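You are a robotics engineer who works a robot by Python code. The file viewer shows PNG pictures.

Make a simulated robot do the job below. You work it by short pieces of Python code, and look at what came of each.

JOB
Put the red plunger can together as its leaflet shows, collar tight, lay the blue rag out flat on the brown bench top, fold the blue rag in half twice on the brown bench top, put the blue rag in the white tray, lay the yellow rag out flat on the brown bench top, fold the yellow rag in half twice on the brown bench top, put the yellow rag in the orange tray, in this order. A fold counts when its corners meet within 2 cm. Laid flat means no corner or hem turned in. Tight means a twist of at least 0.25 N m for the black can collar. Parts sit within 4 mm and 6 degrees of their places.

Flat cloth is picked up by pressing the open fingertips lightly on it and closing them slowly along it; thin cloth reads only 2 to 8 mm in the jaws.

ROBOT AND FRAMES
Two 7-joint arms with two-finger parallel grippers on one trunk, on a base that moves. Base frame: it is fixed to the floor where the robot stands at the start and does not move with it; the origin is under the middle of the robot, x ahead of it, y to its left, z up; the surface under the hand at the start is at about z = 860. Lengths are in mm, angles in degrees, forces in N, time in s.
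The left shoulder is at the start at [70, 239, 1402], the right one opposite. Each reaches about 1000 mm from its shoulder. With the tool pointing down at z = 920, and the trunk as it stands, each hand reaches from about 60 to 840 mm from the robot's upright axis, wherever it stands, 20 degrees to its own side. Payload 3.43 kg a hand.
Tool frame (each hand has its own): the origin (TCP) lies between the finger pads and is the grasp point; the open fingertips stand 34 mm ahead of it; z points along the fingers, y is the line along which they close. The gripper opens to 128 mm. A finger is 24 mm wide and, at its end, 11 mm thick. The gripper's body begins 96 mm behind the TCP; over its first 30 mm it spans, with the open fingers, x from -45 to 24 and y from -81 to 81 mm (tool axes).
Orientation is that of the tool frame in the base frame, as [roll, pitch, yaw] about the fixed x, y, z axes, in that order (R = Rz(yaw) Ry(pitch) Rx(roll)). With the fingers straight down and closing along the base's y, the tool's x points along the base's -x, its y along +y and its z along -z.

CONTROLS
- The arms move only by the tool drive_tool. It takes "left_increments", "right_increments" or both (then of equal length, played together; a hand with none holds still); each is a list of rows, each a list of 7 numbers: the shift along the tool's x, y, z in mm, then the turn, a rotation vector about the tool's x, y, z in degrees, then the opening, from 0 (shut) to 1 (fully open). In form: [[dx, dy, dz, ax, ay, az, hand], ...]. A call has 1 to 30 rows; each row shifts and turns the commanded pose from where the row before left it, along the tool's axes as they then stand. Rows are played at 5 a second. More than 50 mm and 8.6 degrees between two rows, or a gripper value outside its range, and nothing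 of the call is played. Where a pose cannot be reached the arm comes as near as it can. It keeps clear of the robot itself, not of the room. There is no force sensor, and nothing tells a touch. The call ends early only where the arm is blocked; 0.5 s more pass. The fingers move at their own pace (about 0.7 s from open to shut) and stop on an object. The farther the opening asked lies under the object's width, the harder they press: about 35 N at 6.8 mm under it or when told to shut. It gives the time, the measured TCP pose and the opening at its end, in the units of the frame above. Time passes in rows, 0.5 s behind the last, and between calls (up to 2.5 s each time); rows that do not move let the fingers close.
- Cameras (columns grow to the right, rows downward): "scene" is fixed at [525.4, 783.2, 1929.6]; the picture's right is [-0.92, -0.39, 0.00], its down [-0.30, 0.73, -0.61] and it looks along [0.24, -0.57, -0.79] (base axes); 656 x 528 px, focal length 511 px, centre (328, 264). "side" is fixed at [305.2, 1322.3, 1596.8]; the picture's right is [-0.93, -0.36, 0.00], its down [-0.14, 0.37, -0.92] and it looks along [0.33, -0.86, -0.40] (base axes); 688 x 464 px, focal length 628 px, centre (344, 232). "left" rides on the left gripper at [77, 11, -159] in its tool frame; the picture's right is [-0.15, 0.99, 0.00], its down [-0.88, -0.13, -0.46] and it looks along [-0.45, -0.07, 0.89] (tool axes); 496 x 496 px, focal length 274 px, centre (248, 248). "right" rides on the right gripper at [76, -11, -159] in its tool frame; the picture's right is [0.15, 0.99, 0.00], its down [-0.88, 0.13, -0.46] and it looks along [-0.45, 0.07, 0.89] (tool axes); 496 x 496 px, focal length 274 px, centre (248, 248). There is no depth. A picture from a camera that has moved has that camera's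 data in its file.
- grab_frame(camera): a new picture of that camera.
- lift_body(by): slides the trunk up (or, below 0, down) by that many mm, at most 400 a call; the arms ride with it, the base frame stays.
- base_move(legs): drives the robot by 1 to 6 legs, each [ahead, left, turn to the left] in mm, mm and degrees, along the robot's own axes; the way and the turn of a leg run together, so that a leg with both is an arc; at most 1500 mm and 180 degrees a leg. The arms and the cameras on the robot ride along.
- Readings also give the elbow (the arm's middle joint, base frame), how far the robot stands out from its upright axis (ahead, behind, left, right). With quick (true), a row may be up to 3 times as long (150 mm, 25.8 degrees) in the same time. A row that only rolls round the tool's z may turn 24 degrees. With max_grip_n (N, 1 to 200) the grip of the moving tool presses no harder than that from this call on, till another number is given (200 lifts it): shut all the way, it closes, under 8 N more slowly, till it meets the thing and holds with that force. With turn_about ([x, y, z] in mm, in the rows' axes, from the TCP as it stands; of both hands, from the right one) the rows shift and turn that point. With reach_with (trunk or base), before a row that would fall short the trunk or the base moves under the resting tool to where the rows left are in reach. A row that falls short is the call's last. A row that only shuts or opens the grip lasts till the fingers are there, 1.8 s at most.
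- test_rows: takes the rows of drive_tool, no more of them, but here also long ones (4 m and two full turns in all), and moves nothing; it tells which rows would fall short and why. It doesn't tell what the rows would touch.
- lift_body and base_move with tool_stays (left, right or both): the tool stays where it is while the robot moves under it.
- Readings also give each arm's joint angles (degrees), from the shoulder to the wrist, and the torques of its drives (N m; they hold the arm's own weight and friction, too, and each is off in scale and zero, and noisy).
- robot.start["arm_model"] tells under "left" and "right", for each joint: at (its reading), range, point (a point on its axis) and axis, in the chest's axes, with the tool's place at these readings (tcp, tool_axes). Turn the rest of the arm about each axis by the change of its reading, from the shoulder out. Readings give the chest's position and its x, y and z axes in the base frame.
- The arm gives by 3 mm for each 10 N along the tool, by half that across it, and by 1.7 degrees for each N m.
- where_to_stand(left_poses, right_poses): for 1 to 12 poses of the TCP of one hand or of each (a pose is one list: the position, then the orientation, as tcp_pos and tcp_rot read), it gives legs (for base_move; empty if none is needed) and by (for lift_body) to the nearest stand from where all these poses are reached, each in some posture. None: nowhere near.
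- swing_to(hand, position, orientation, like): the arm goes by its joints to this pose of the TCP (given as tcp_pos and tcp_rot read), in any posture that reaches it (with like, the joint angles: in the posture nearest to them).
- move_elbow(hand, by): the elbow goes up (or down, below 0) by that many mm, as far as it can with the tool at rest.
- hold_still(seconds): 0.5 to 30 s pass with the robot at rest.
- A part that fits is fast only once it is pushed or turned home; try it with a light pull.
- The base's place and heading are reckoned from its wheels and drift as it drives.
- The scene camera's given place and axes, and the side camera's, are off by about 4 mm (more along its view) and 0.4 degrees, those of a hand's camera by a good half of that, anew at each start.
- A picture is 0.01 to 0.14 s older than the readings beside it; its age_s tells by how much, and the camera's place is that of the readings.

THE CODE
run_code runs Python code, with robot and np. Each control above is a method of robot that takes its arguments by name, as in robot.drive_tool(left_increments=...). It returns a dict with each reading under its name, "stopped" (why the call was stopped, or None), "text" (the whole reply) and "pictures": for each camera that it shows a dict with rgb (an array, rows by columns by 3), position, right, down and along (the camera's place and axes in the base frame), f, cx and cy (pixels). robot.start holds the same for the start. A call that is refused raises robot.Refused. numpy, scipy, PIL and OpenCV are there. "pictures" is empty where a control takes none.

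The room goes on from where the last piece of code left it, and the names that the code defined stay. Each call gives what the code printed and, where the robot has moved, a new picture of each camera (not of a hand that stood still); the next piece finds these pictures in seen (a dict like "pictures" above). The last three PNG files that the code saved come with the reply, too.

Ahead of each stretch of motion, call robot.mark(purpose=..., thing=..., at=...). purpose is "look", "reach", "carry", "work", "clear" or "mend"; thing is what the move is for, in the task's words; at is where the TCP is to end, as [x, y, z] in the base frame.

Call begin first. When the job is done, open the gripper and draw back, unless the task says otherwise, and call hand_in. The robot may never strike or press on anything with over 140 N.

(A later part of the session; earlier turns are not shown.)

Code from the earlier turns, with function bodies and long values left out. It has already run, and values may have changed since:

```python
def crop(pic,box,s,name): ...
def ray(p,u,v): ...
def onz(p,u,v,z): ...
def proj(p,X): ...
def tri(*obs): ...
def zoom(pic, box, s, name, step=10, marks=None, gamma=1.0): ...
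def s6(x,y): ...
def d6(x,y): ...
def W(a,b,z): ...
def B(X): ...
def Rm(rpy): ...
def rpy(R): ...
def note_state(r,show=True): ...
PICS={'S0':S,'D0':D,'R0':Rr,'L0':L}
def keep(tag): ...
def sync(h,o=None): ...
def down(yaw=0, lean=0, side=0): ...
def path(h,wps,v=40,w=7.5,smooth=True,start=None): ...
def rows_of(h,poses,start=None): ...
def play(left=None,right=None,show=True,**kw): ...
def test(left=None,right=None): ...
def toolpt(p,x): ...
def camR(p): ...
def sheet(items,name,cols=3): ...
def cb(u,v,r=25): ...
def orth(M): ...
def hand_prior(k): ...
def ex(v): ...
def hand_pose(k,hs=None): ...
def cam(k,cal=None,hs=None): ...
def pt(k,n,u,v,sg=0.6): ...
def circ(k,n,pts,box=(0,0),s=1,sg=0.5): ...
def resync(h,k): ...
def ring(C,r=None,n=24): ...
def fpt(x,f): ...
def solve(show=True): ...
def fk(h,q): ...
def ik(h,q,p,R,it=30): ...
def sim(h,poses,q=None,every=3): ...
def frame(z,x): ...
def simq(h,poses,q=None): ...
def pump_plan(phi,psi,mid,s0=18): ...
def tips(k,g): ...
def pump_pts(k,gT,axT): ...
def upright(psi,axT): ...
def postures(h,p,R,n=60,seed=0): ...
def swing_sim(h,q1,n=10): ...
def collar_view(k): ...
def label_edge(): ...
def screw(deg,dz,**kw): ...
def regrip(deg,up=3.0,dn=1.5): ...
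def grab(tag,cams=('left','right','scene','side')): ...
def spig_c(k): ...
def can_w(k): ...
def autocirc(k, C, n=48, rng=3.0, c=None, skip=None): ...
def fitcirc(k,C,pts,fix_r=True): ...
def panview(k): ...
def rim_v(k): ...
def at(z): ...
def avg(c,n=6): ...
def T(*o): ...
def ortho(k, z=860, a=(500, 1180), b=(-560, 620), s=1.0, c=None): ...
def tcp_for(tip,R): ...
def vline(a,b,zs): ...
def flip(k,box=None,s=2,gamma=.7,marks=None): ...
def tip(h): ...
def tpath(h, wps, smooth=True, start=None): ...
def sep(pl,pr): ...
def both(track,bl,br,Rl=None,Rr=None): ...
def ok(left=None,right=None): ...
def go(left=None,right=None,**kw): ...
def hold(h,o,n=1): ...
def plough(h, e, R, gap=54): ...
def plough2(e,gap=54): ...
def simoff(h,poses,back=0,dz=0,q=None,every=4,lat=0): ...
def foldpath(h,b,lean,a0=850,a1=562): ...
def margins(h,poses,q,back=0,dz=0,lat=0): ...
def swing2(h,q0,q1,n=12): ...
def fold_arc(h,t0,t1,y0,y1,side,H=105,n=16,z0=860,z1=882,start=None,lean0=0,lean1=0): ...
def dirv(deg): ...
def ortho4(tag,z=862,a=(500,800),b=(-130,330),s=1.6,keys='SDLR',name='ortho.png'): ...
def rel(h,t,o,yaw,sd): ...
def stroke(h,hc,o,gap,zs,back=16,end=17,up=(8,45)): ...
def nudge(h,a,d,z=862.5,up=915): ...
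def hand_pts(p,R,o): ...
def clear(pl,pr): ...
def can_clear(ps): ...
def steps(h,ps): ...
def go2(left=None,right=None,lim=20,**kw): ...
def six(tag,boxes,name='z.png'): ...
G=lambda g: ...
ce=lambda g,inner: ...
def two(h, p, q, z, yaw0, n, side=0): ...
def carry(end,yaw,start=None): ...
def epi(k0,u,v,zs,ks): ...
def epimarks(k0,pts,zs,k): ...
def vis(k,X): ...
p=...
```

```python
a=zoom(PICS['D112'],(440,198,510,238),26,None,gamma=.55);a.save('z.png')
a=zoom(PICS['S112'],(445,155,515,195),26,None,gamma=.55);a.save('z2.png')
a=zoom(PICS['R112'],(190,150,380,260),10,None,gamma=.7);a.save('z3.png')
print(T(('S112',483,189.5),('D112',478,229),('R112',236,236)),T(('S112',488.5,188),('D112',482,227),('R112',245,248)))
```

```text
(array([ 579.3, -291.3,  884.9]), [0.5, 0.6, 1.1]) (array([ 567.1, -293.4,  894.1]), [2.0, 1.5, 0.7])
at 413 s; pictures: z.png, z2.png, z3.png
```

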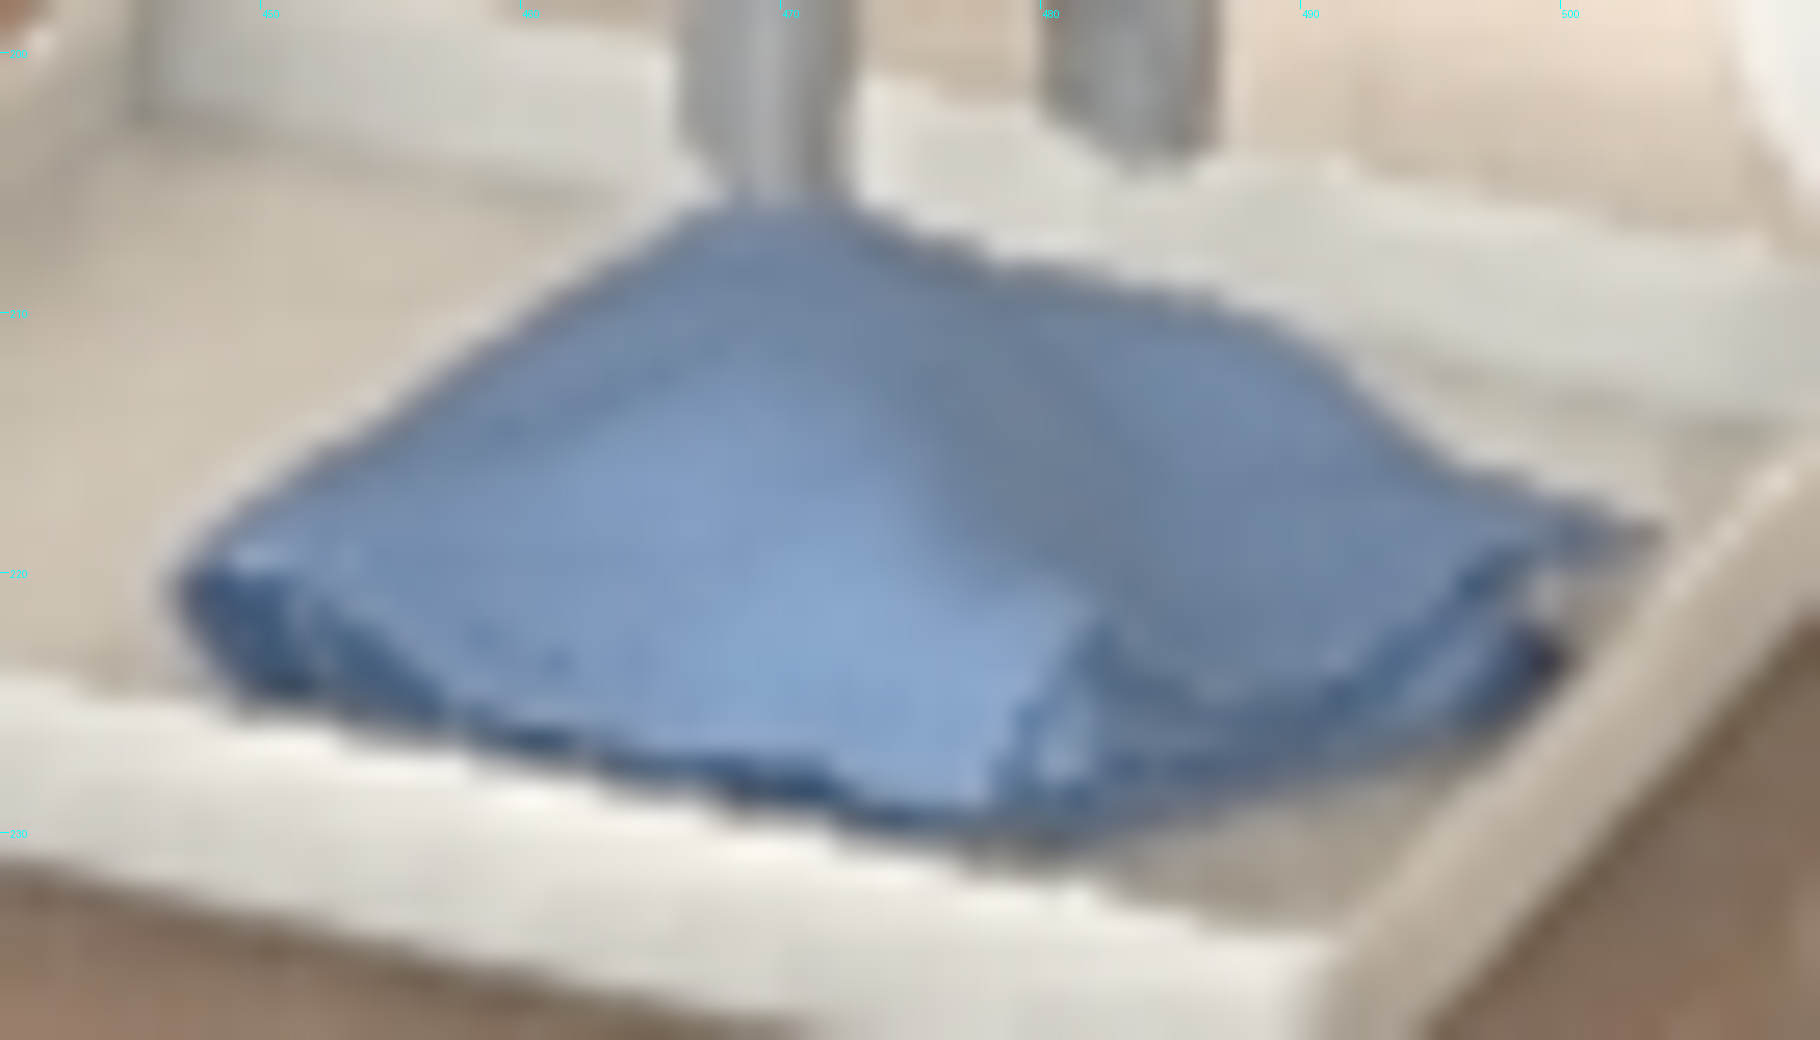

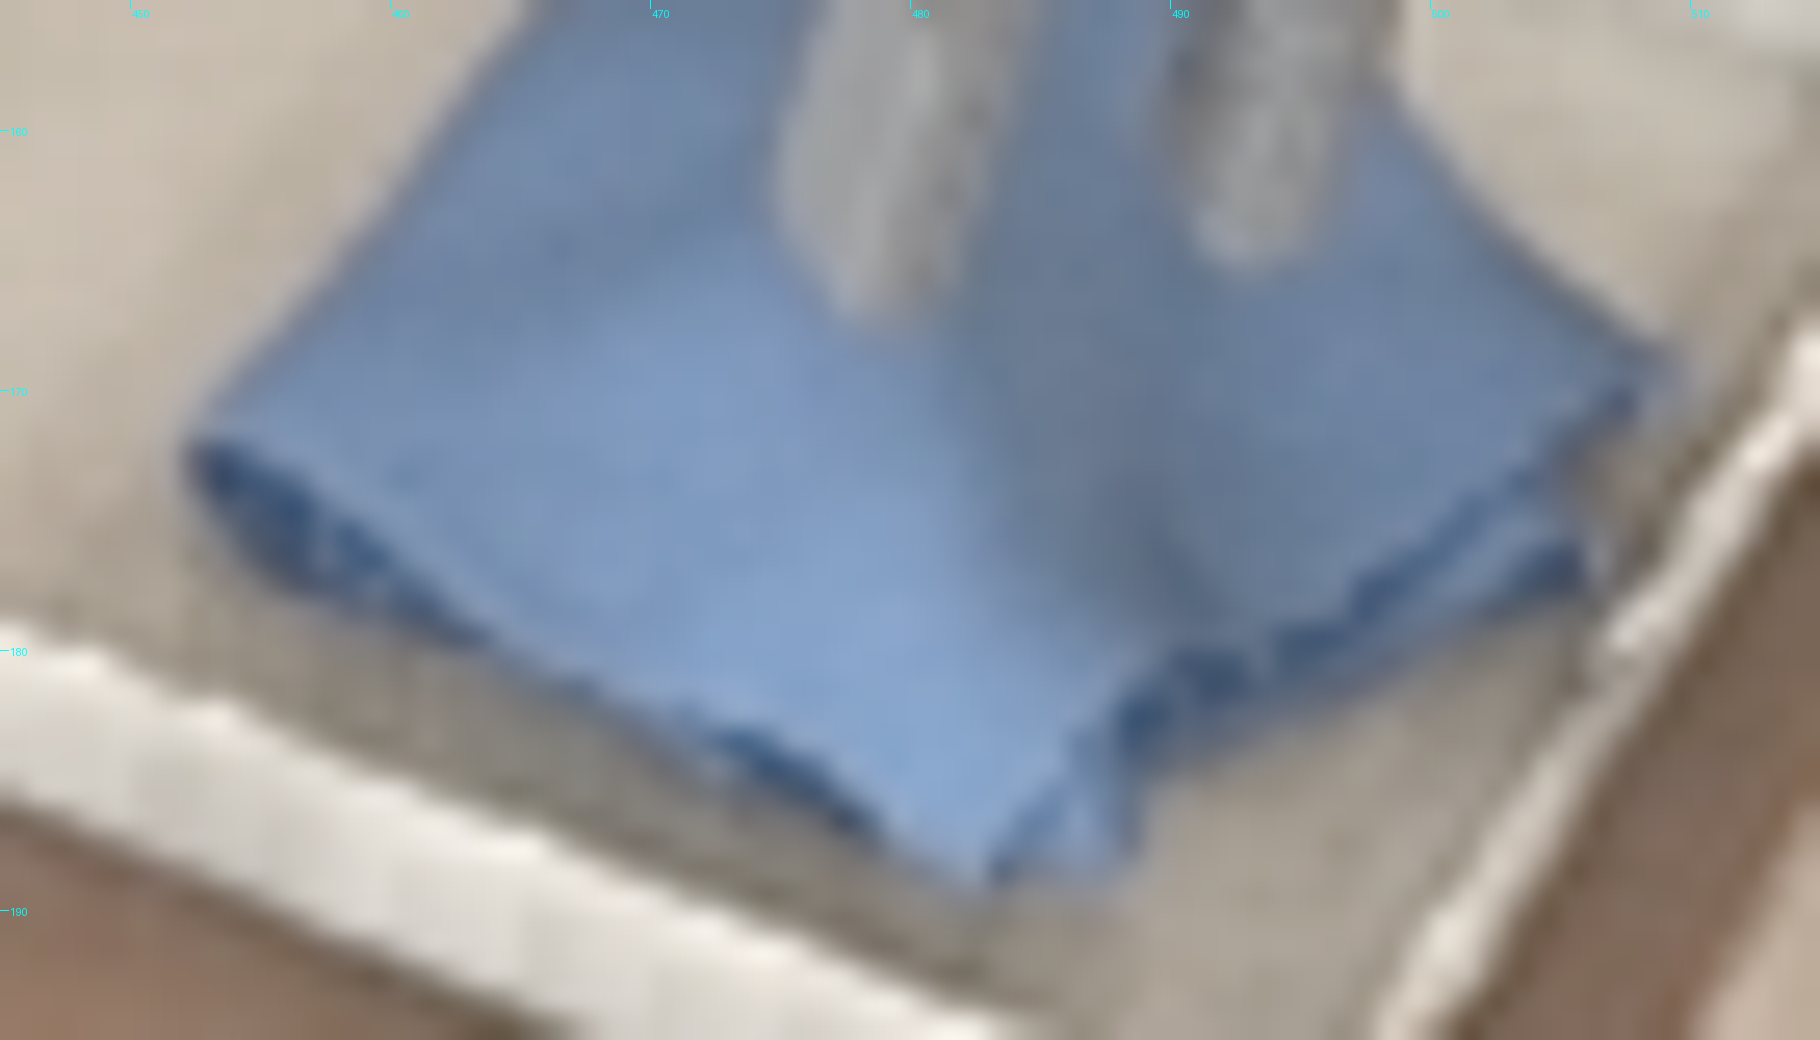

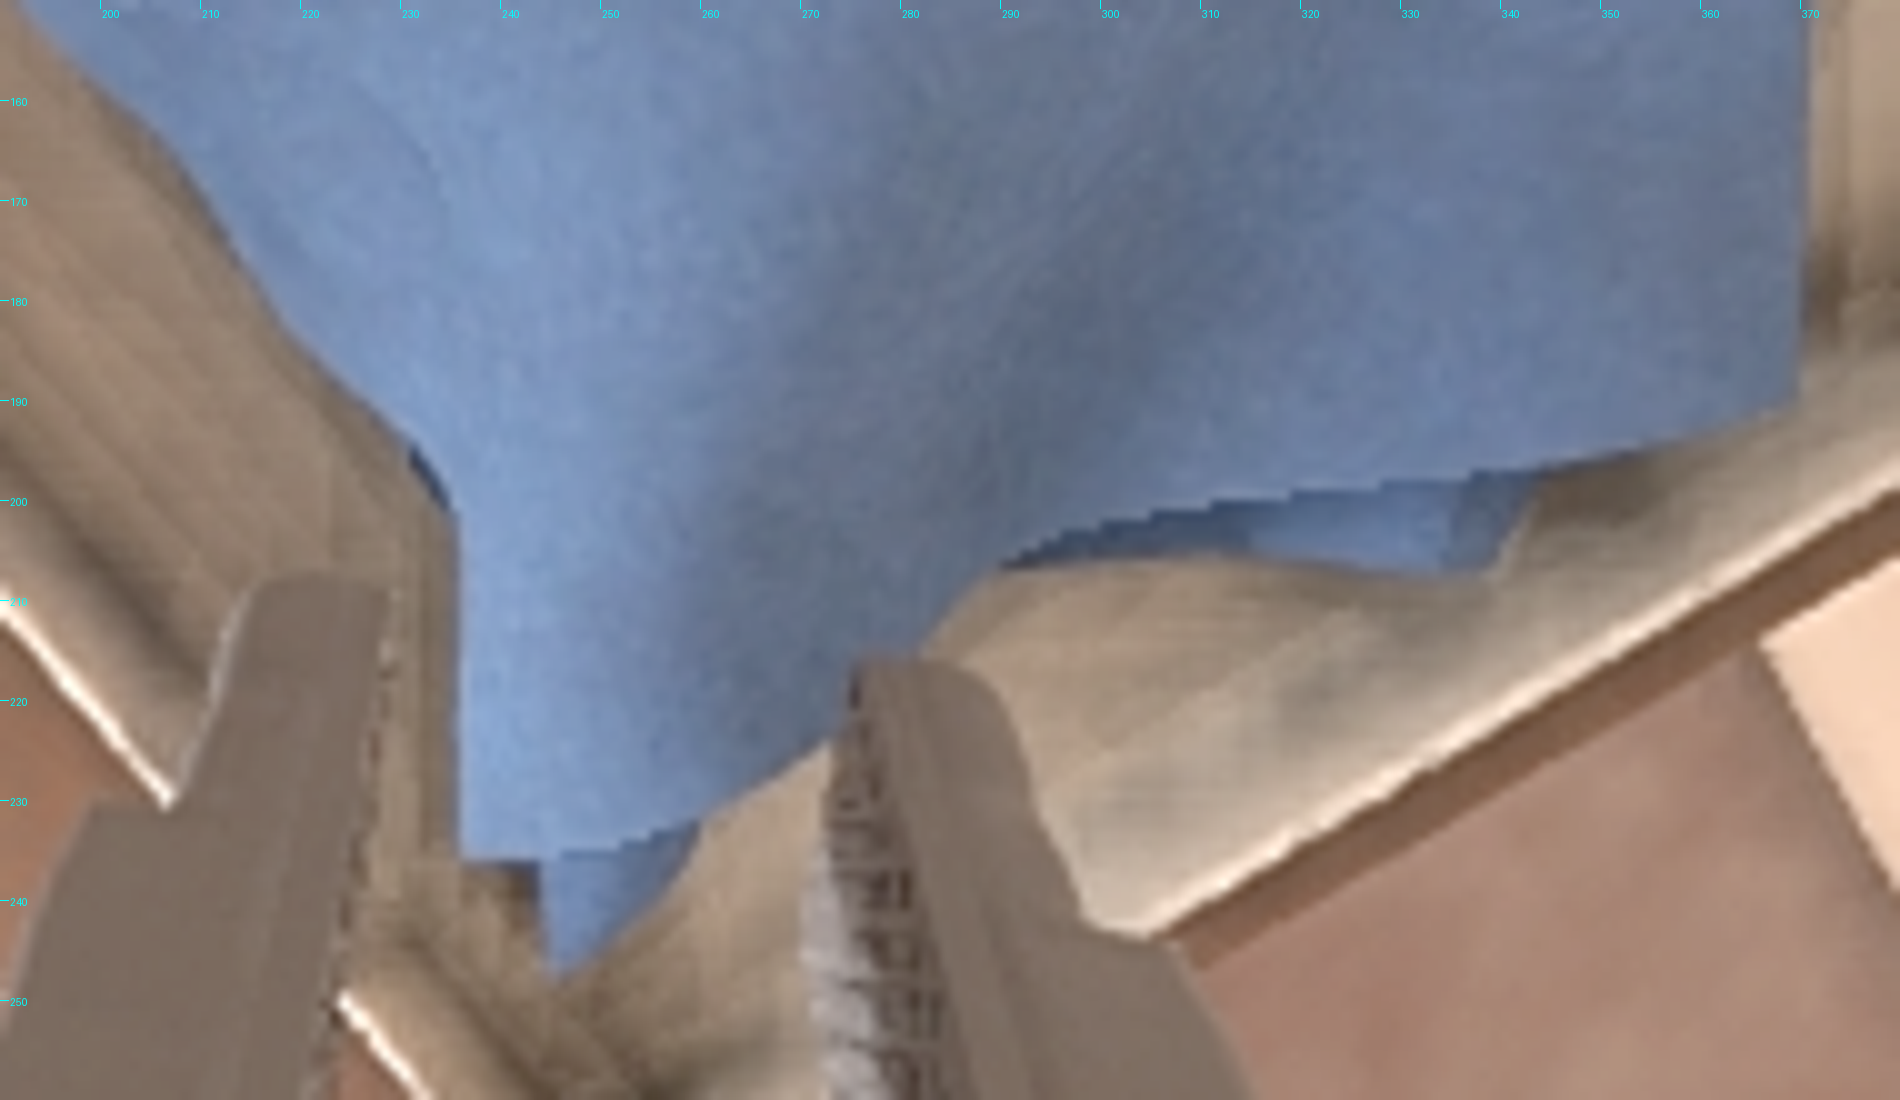

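```python
robot.mark(purpose='mend',thing='blue rag',at=list(W(675,-390,899)))
p=tpath('right',[dict(t=(650,-370,940),R=down(103,0,-2),o=G(44),n=4),dict(t=(675,-390,908),R=down(84,0,-4),o=G(48),n=3)])
go2(None,p)
grab(113)
tp=tips('R113',48);tp[:,2]=878
zoom(PICS['R113'],(90,40,400,330),5,'z.png',marks=proj(cam('R113'),tp))
print(B(tp))
sheet([('S113',(430,120,530,210),9),('D113',(420,170,520,250),9)],'z2.png',cols=2)
```

```text
clear 472 can 91 [(np.float64(17.1), np.float64(8.0))]
t 415.0 stopped None
  left [778.2, 171.0, 1045.7] bench [ 739.3  297.1 1045.7] [-180.0, 0.1, 40.7] gap 32.4 q [72.2, 27.5, -86.8, 112.9, 73.3, -91.2, -44.7] elb [ 674.  634. 1283.]
  right [605.1, -496.1, 940.9] bench [ 678.7 -389.4  940.9] [175.9, 0.2, -105.6] gap 47.7 q [77.0, 77.4, -110.1, 90.1, 88.3, -60.8, -71.0] elb [ 407. -426. 1363.]
  err right [ 1.3  0.8 -1. ] [ 0.21  0.08 -0.1 ] tq [14.37, 7.41, 8.25, 0.03, -0.09, 0.04, 0.02]
[[ 701.8 -381.3  878. ]
 [ 652.8 -376.1  878. ]
 [ 699.4 -404.4  878. ]
 [ 650.3 -399.2  878. ]]
at 415 s; pictures: scene, right, side, z.png, z2.png
```

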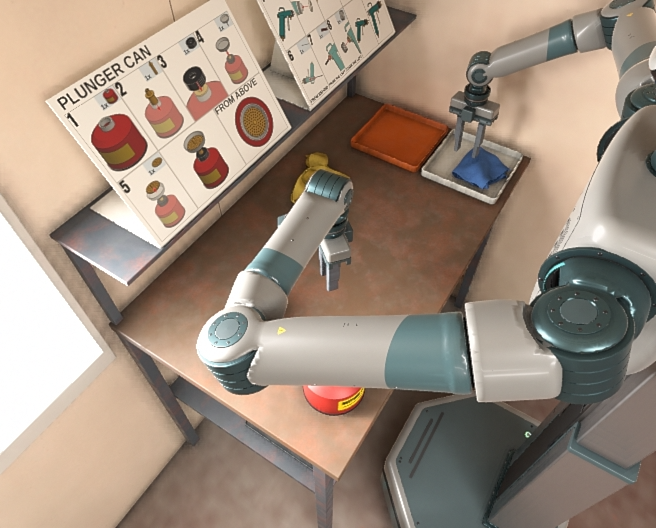

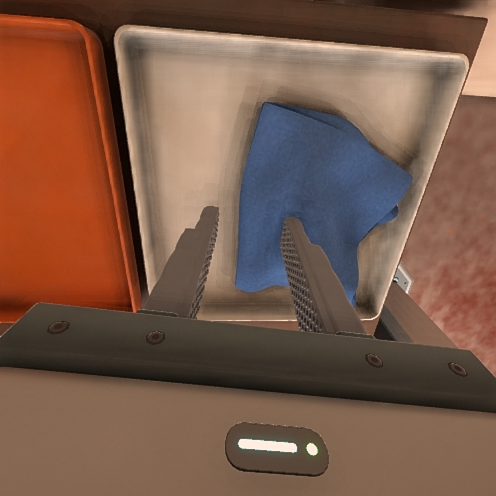

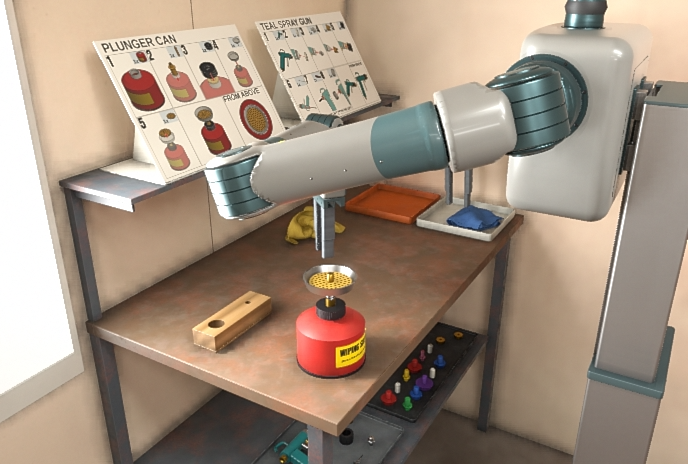

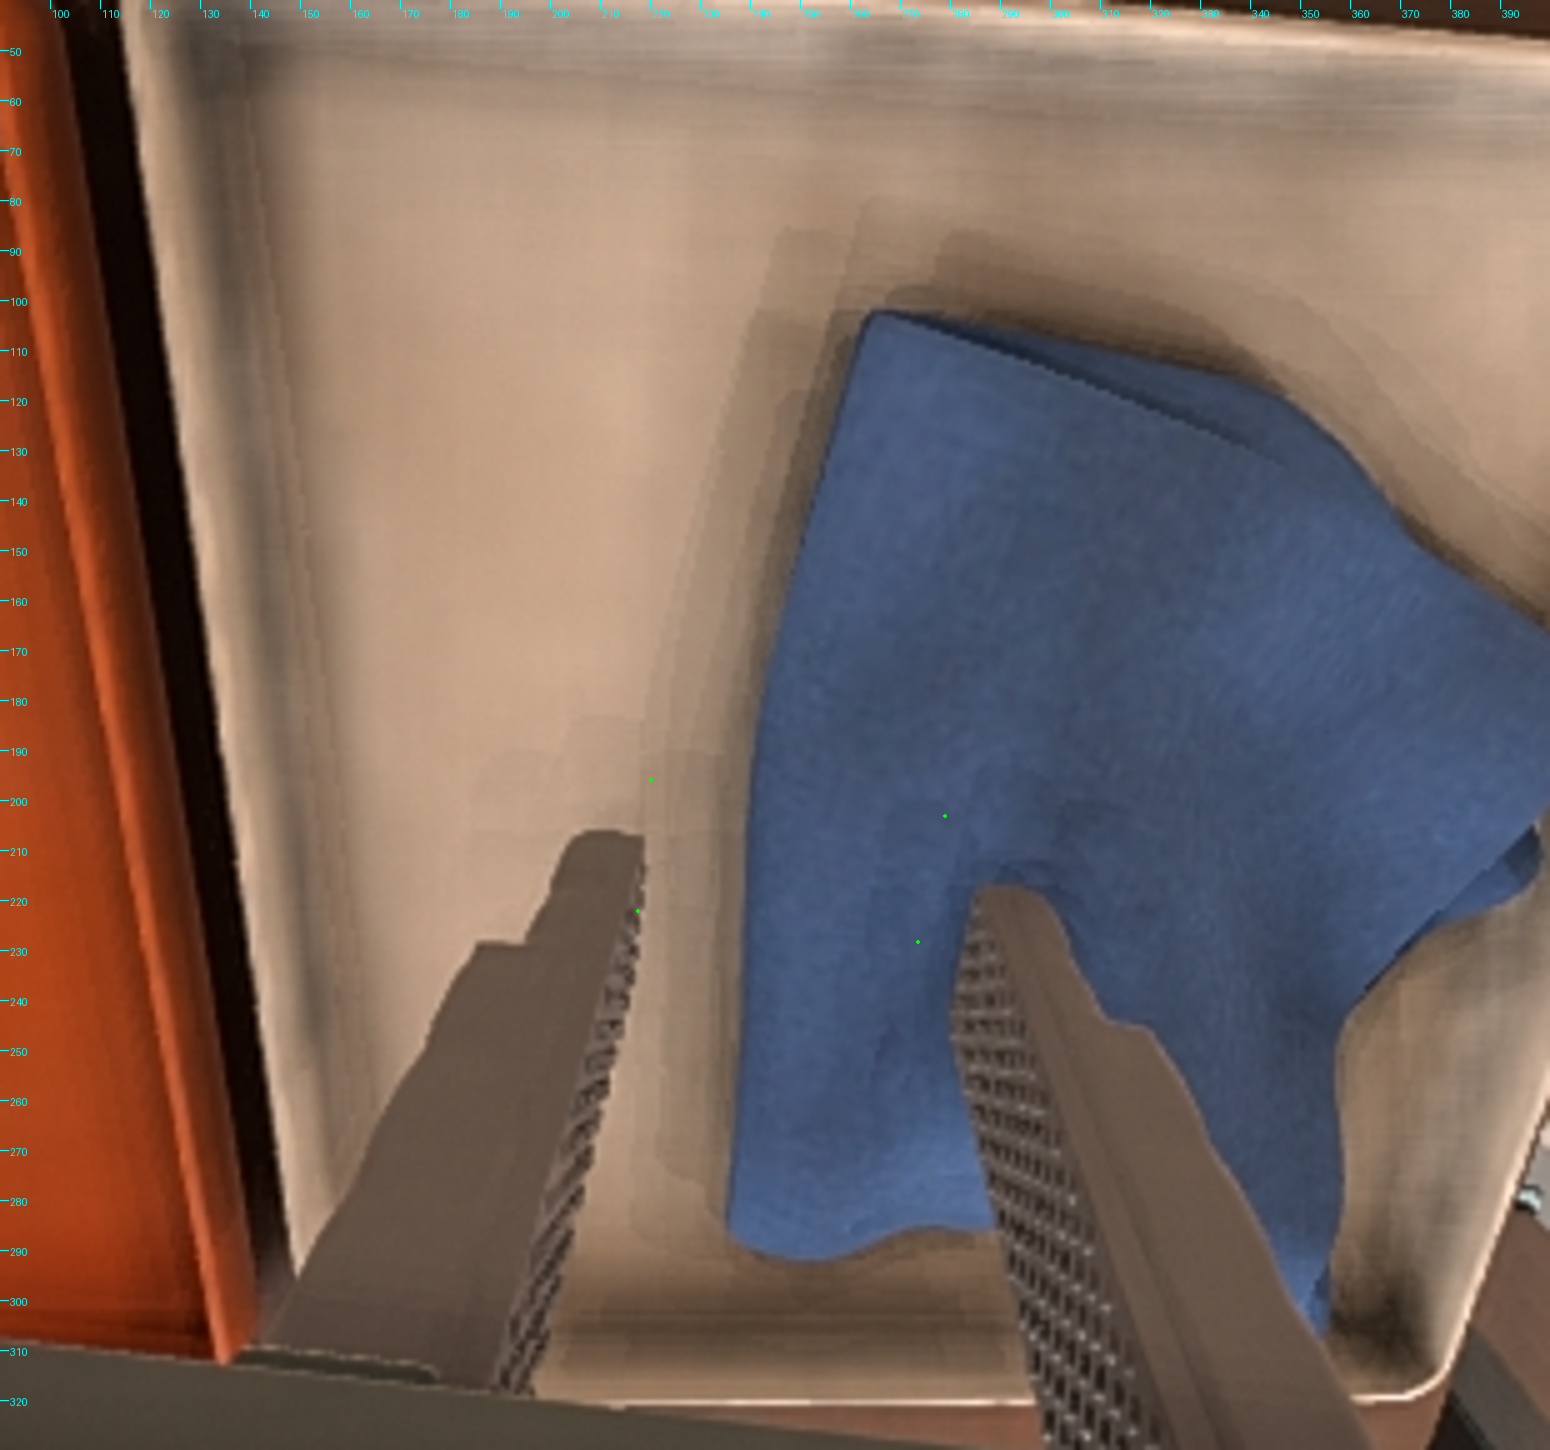

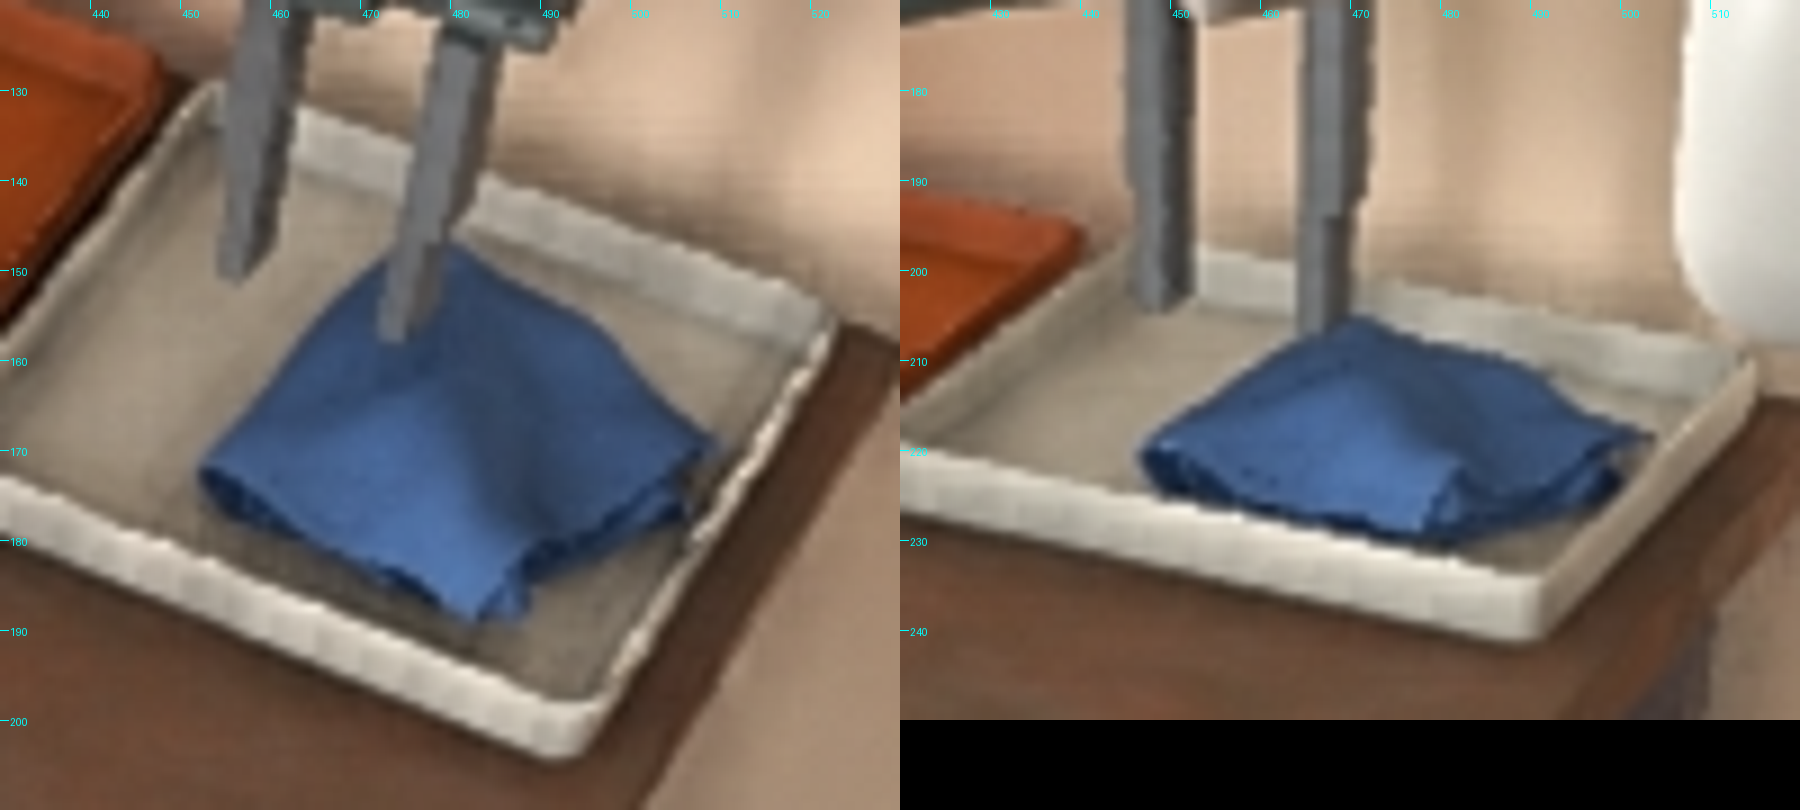

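```python
p=tpath('right',[dict(t=(678,-390,874),o=G(44),n=2),dict(t=(678,-390,864.5),n=2)])
p+=tpath('right',[dict(t=(664,-388.5,864.5),o=G(10),n=6),dict(t=(661,-388.2,865),o=0,n=2)],smooth=False,start=p[-1])
go2(None,p)
grab(114)
sheet([('S114',(430,120,530,210),6.2),('D114',(420,170,520,250),6.2),('R114',(130,40,430,340),2)],'z.png',cols=3)
```

```text
clear 550 can 91 [(np.float64(17.1), np.float64(0.0))]
t 418.3 stopped None
  left [777.9, 171.1, 1045.8] bench [ 739.   297.1 1045.8] [-180.0, 0.1, 40.6] gap 32.4 q [72.4, 27.5, -86.7, 113.0, 73.6, -91.4, -44.7] elb [ 677.  630. 1283.]
  right [590.1, -492.7, 900.8] bench [ 663.3 -388.5  900.8] [175.8, 0.0, -105.7] gap 0.0 q [75.1, 75.7, -114.6, 88.3, 88.5, -54.6, -70.7] elb [ 417. -422. 1356.]
  err right [-0.  -0.1  1.9] [ 0.02  0.2  -0.2 ] tq [11.71, 7.67, 4.43, -0.36, -0.19, -0.03, -0.03]
at 418 s; pictures: scene, right, side, z.png
```

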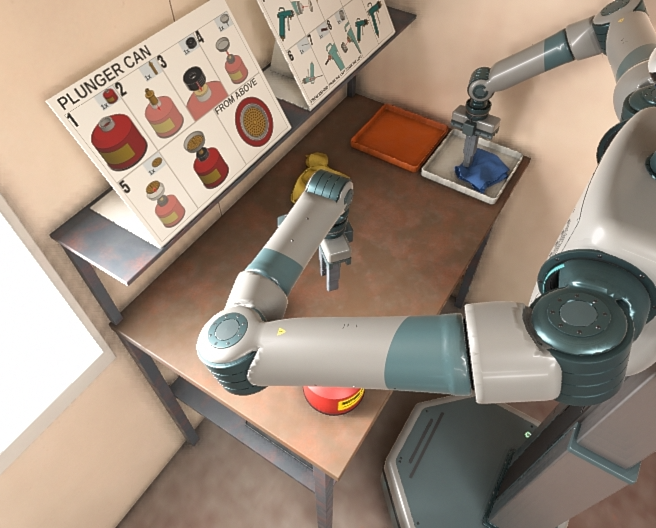

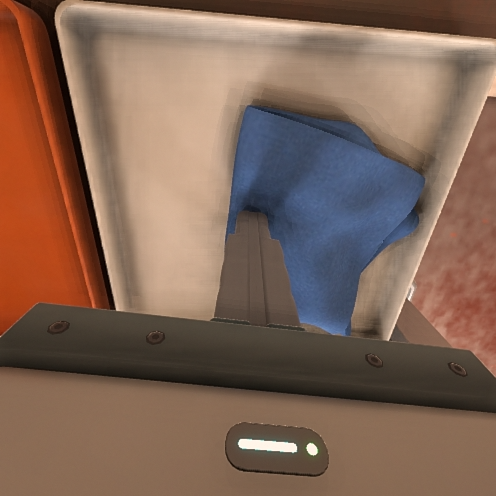

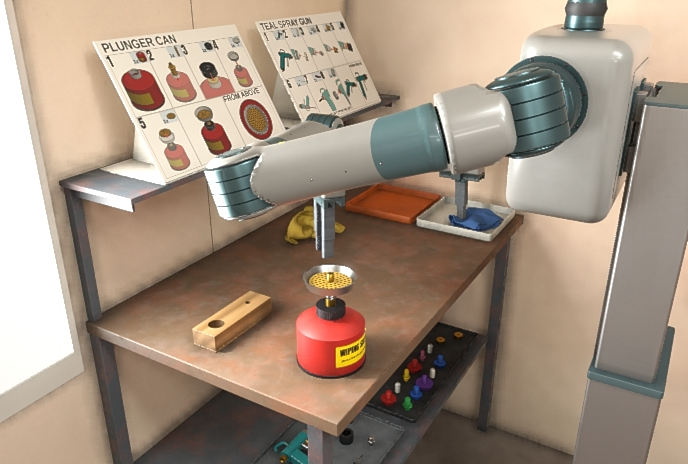

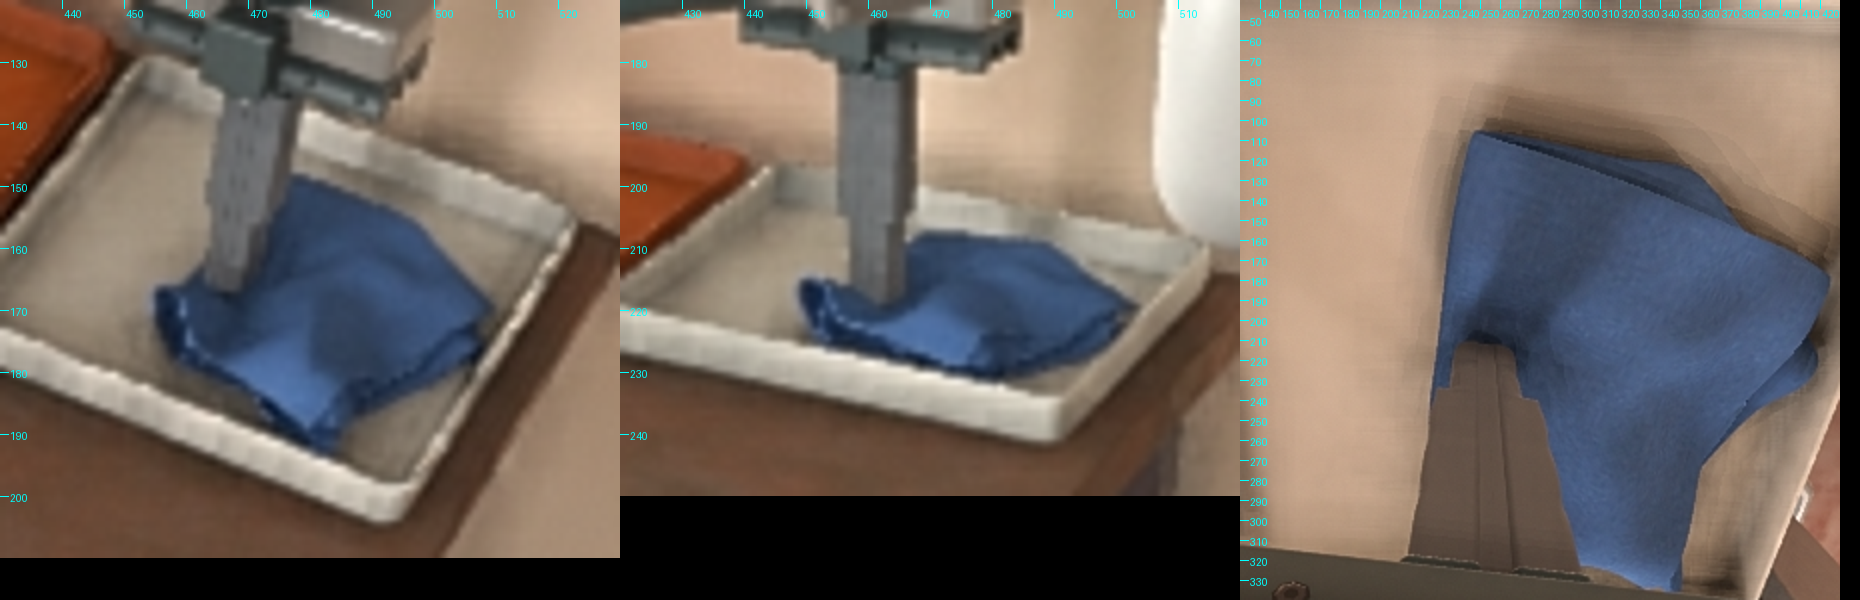

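```python
p=tpath('right',[dict(t=(661,-388,885),n=2),dict(t=(662,-372,908),R=down(86,0,-5),o=G(62),n=3)])
go2(None,p)
grab(115)
tp=tips('R115',62);tp[:,2]=874
zoom(PICS['R115'],(130,40,440,330),5,'z.png',marks=proj(cam('R115'),tp))
print(B(tp))
sheet([('S115',(430,120,530,210),9),('D115',(420,170,520,250),9)],'z2.png',cols=2)
ortho4(115,z=874,a=(520,790),b=(-520,-260),s=3,keys='SR')
```

```text
clear 533 can 91 [(np.float64(10.0), np.float64(0.7))]
t 420.0 stopped None
  left [778.0, 171.0, 1045.8] bench [ 739.1  297.1 1045.8] [-180.0, 0.1, 40.7] gap 32.4 q [72.4, 27.5, -86.7, 113.1, 73.6, -91.4, -44.7] elb [ 674.  630. 1282.]
  right [593.7, -477.2, 941.7] bench [ 664.3 -372.7  941.7] [174.9, 0.1, -103.5] gap 61.7 q [78.8, 78.1, -112.3, 94.2, 86.6, -61.7, -69.3] elb [ 404. -428. 1366.]
  err right [-0.6 -0.5 -0.2] [0.11 0.09 0.  ] tq [14.81, 6.66, 8.49, 0.52, -0.07, 0.02, -0.03]
[[ 694.3 -363.2  874. ]
 [ 631.3 -358.8  874. ]
 [ 692.7 -386.4  874. ]
 [ 629.7 -382.   874. ]]
at 420 s; pictures: scene, right, side, z.png, z2.png, ortho.png
```

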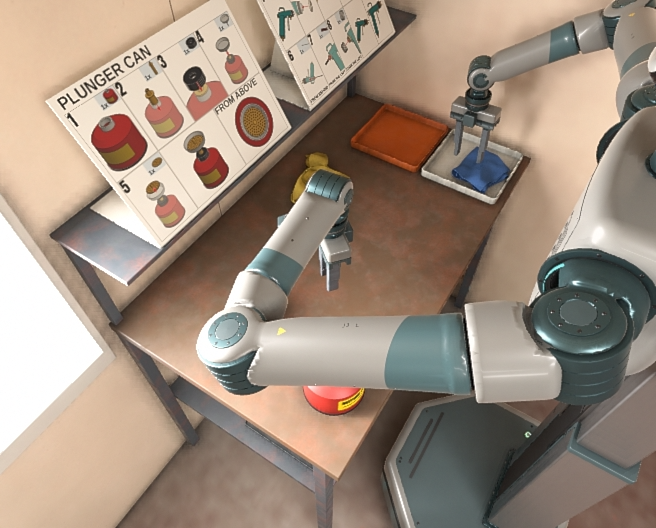

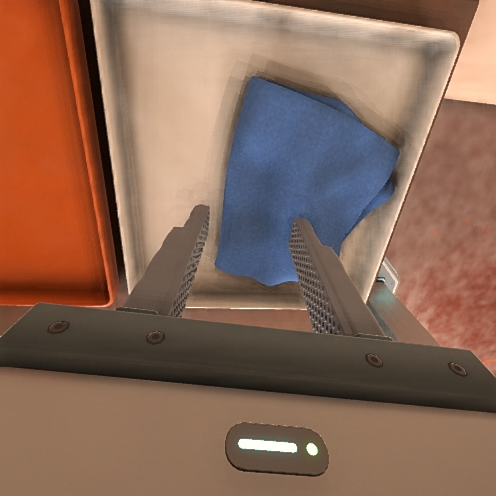

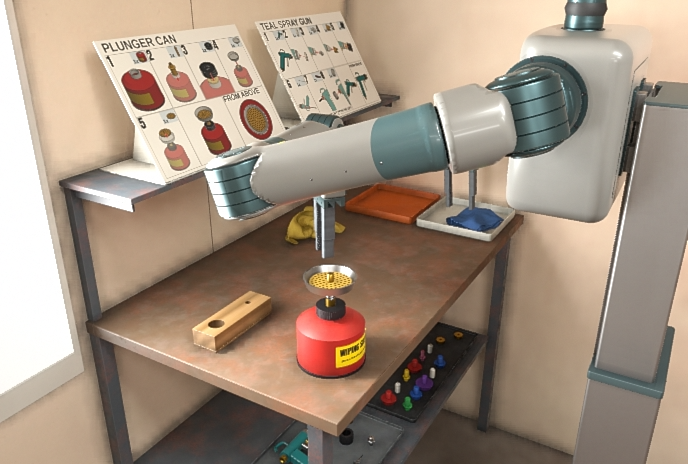

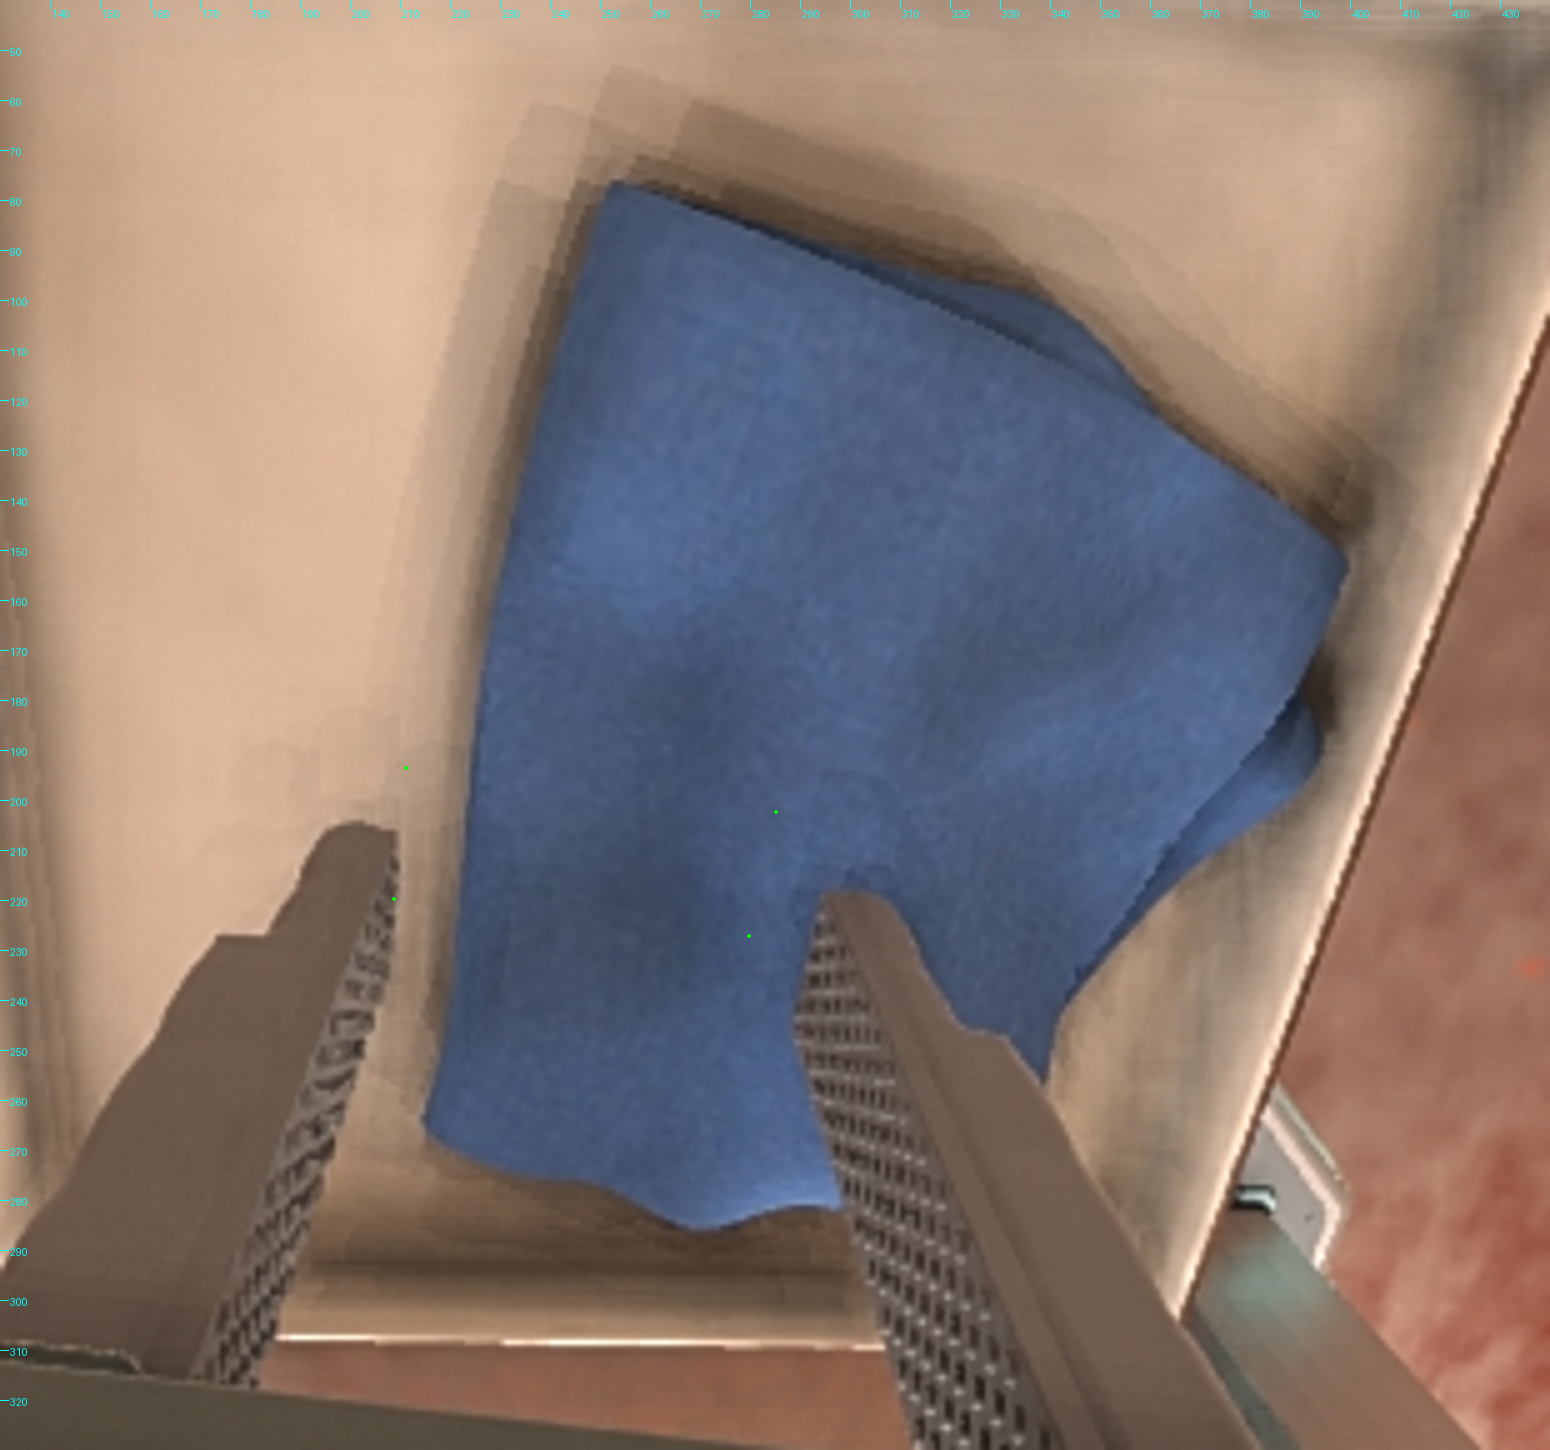

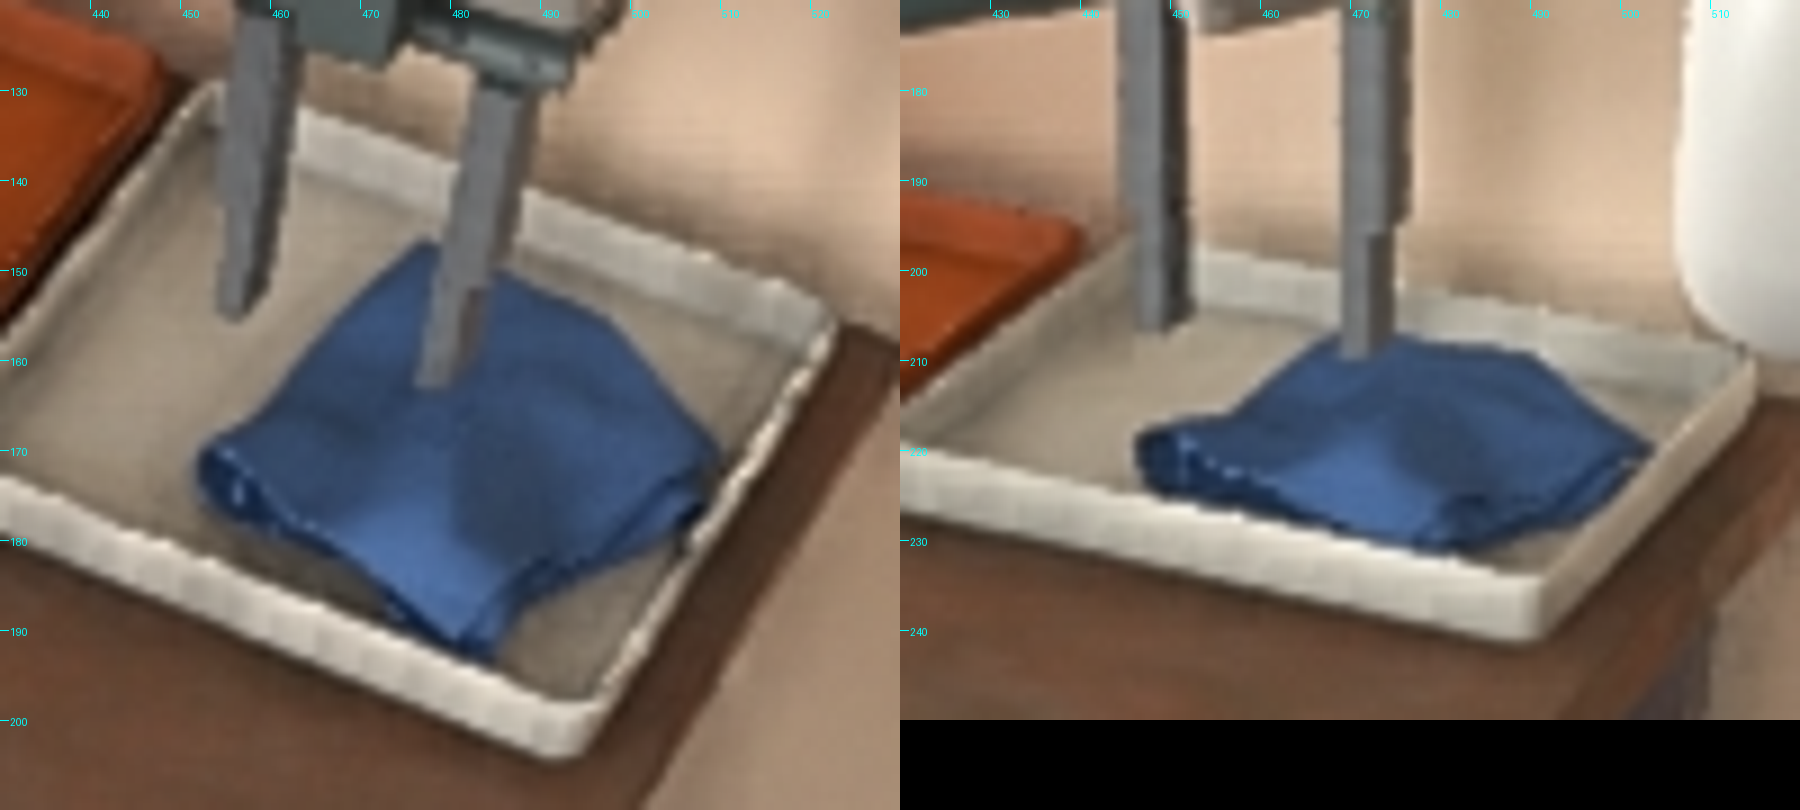

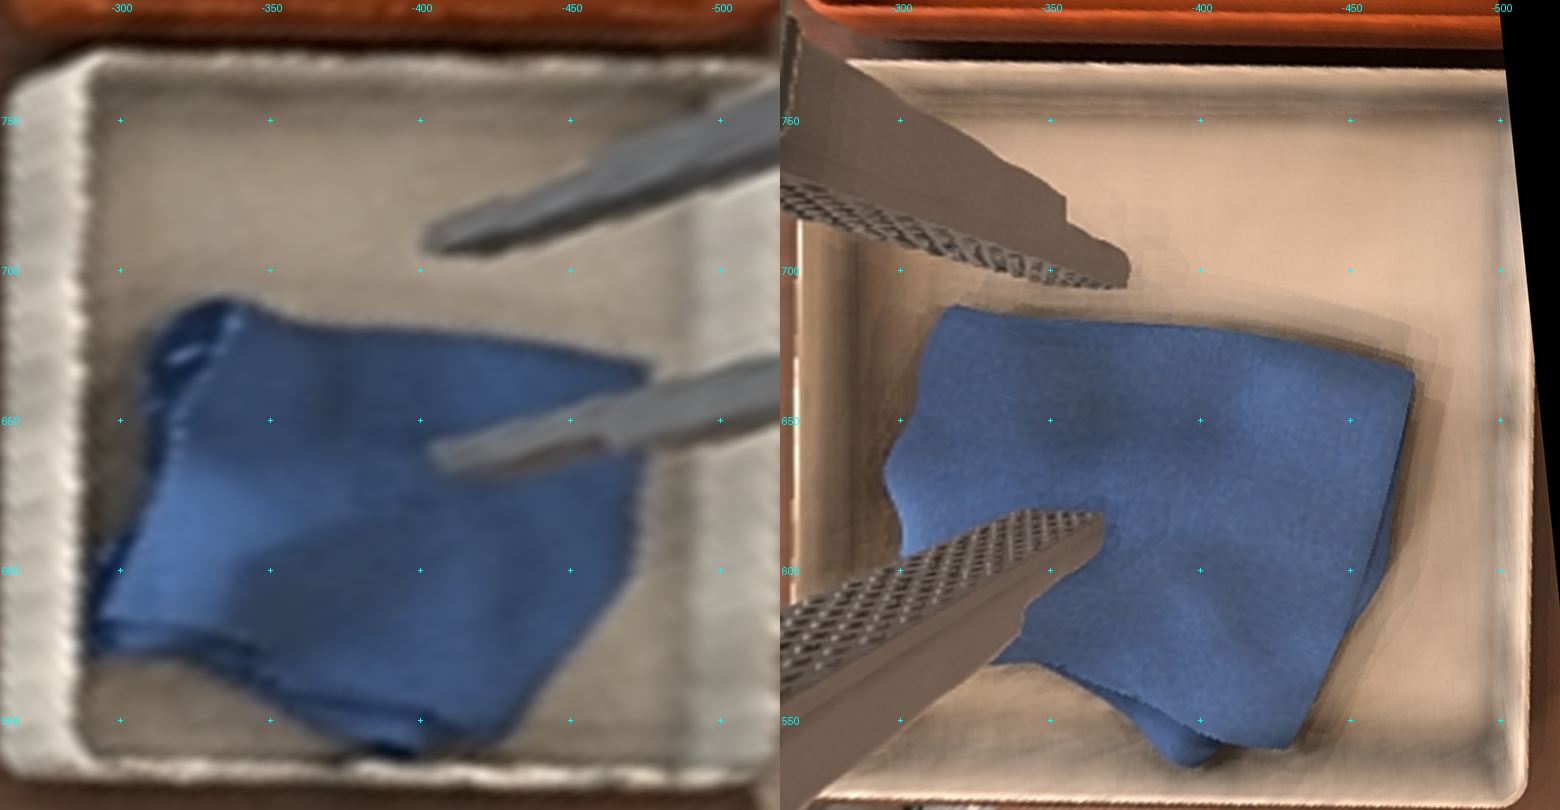

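```python
p=tpath('right',[dict(t=(662,-372,874),R=down(86,0,-3.6),n=2),dict(t=(662,-372,862),n=2)])
go2(None,p)
grab(116)
print(B(tips('R116',62)))
sheet([('S116',(430,120,530,210),6.2),('D116',(420,170,520,250),6.2),('R116',(130,40,430,340),2)],'z.png',cols=3)
```

```text
clear 533 can 91 [(np.float64(17.0), np.float64(0.7))]
t 421.2 stopped None
  left [777.9, 172.2, 1045.2] bench [ 738.8  298.2 1045.2] [179.9, 0.1, 40.7] gap 32.4 q [72.2, 27.5, -86.8, 113.0, 73.4, -91.3, -44.7] elb [ 677.  634. 1284.]
  right [593.6, -476.6, 901.8] bench [ 664.1 -372.1  901.8] [176.1, 0.4, -103.4] gap 61.8 q [75.4, 75.2, -115.3, 90.6, 86.8, -54.1, -69.5] elb [ 423. -424. 1354.]
  err right [-0.   0.1  5.9] [0.42 0.27 0.1 ] tq [10.14, 5.93, 4.77, 0.7, -0.09, 0.78, -0.01]
[[ 694.8 -362.5  865.4]
 [ 631.7 -358.1  869.8]
 [ 693.2 -385.6  865.2]
 [ 630.1 -381.3  869.6]]
at 421 s; pictures: scene, right, side, z.png
```

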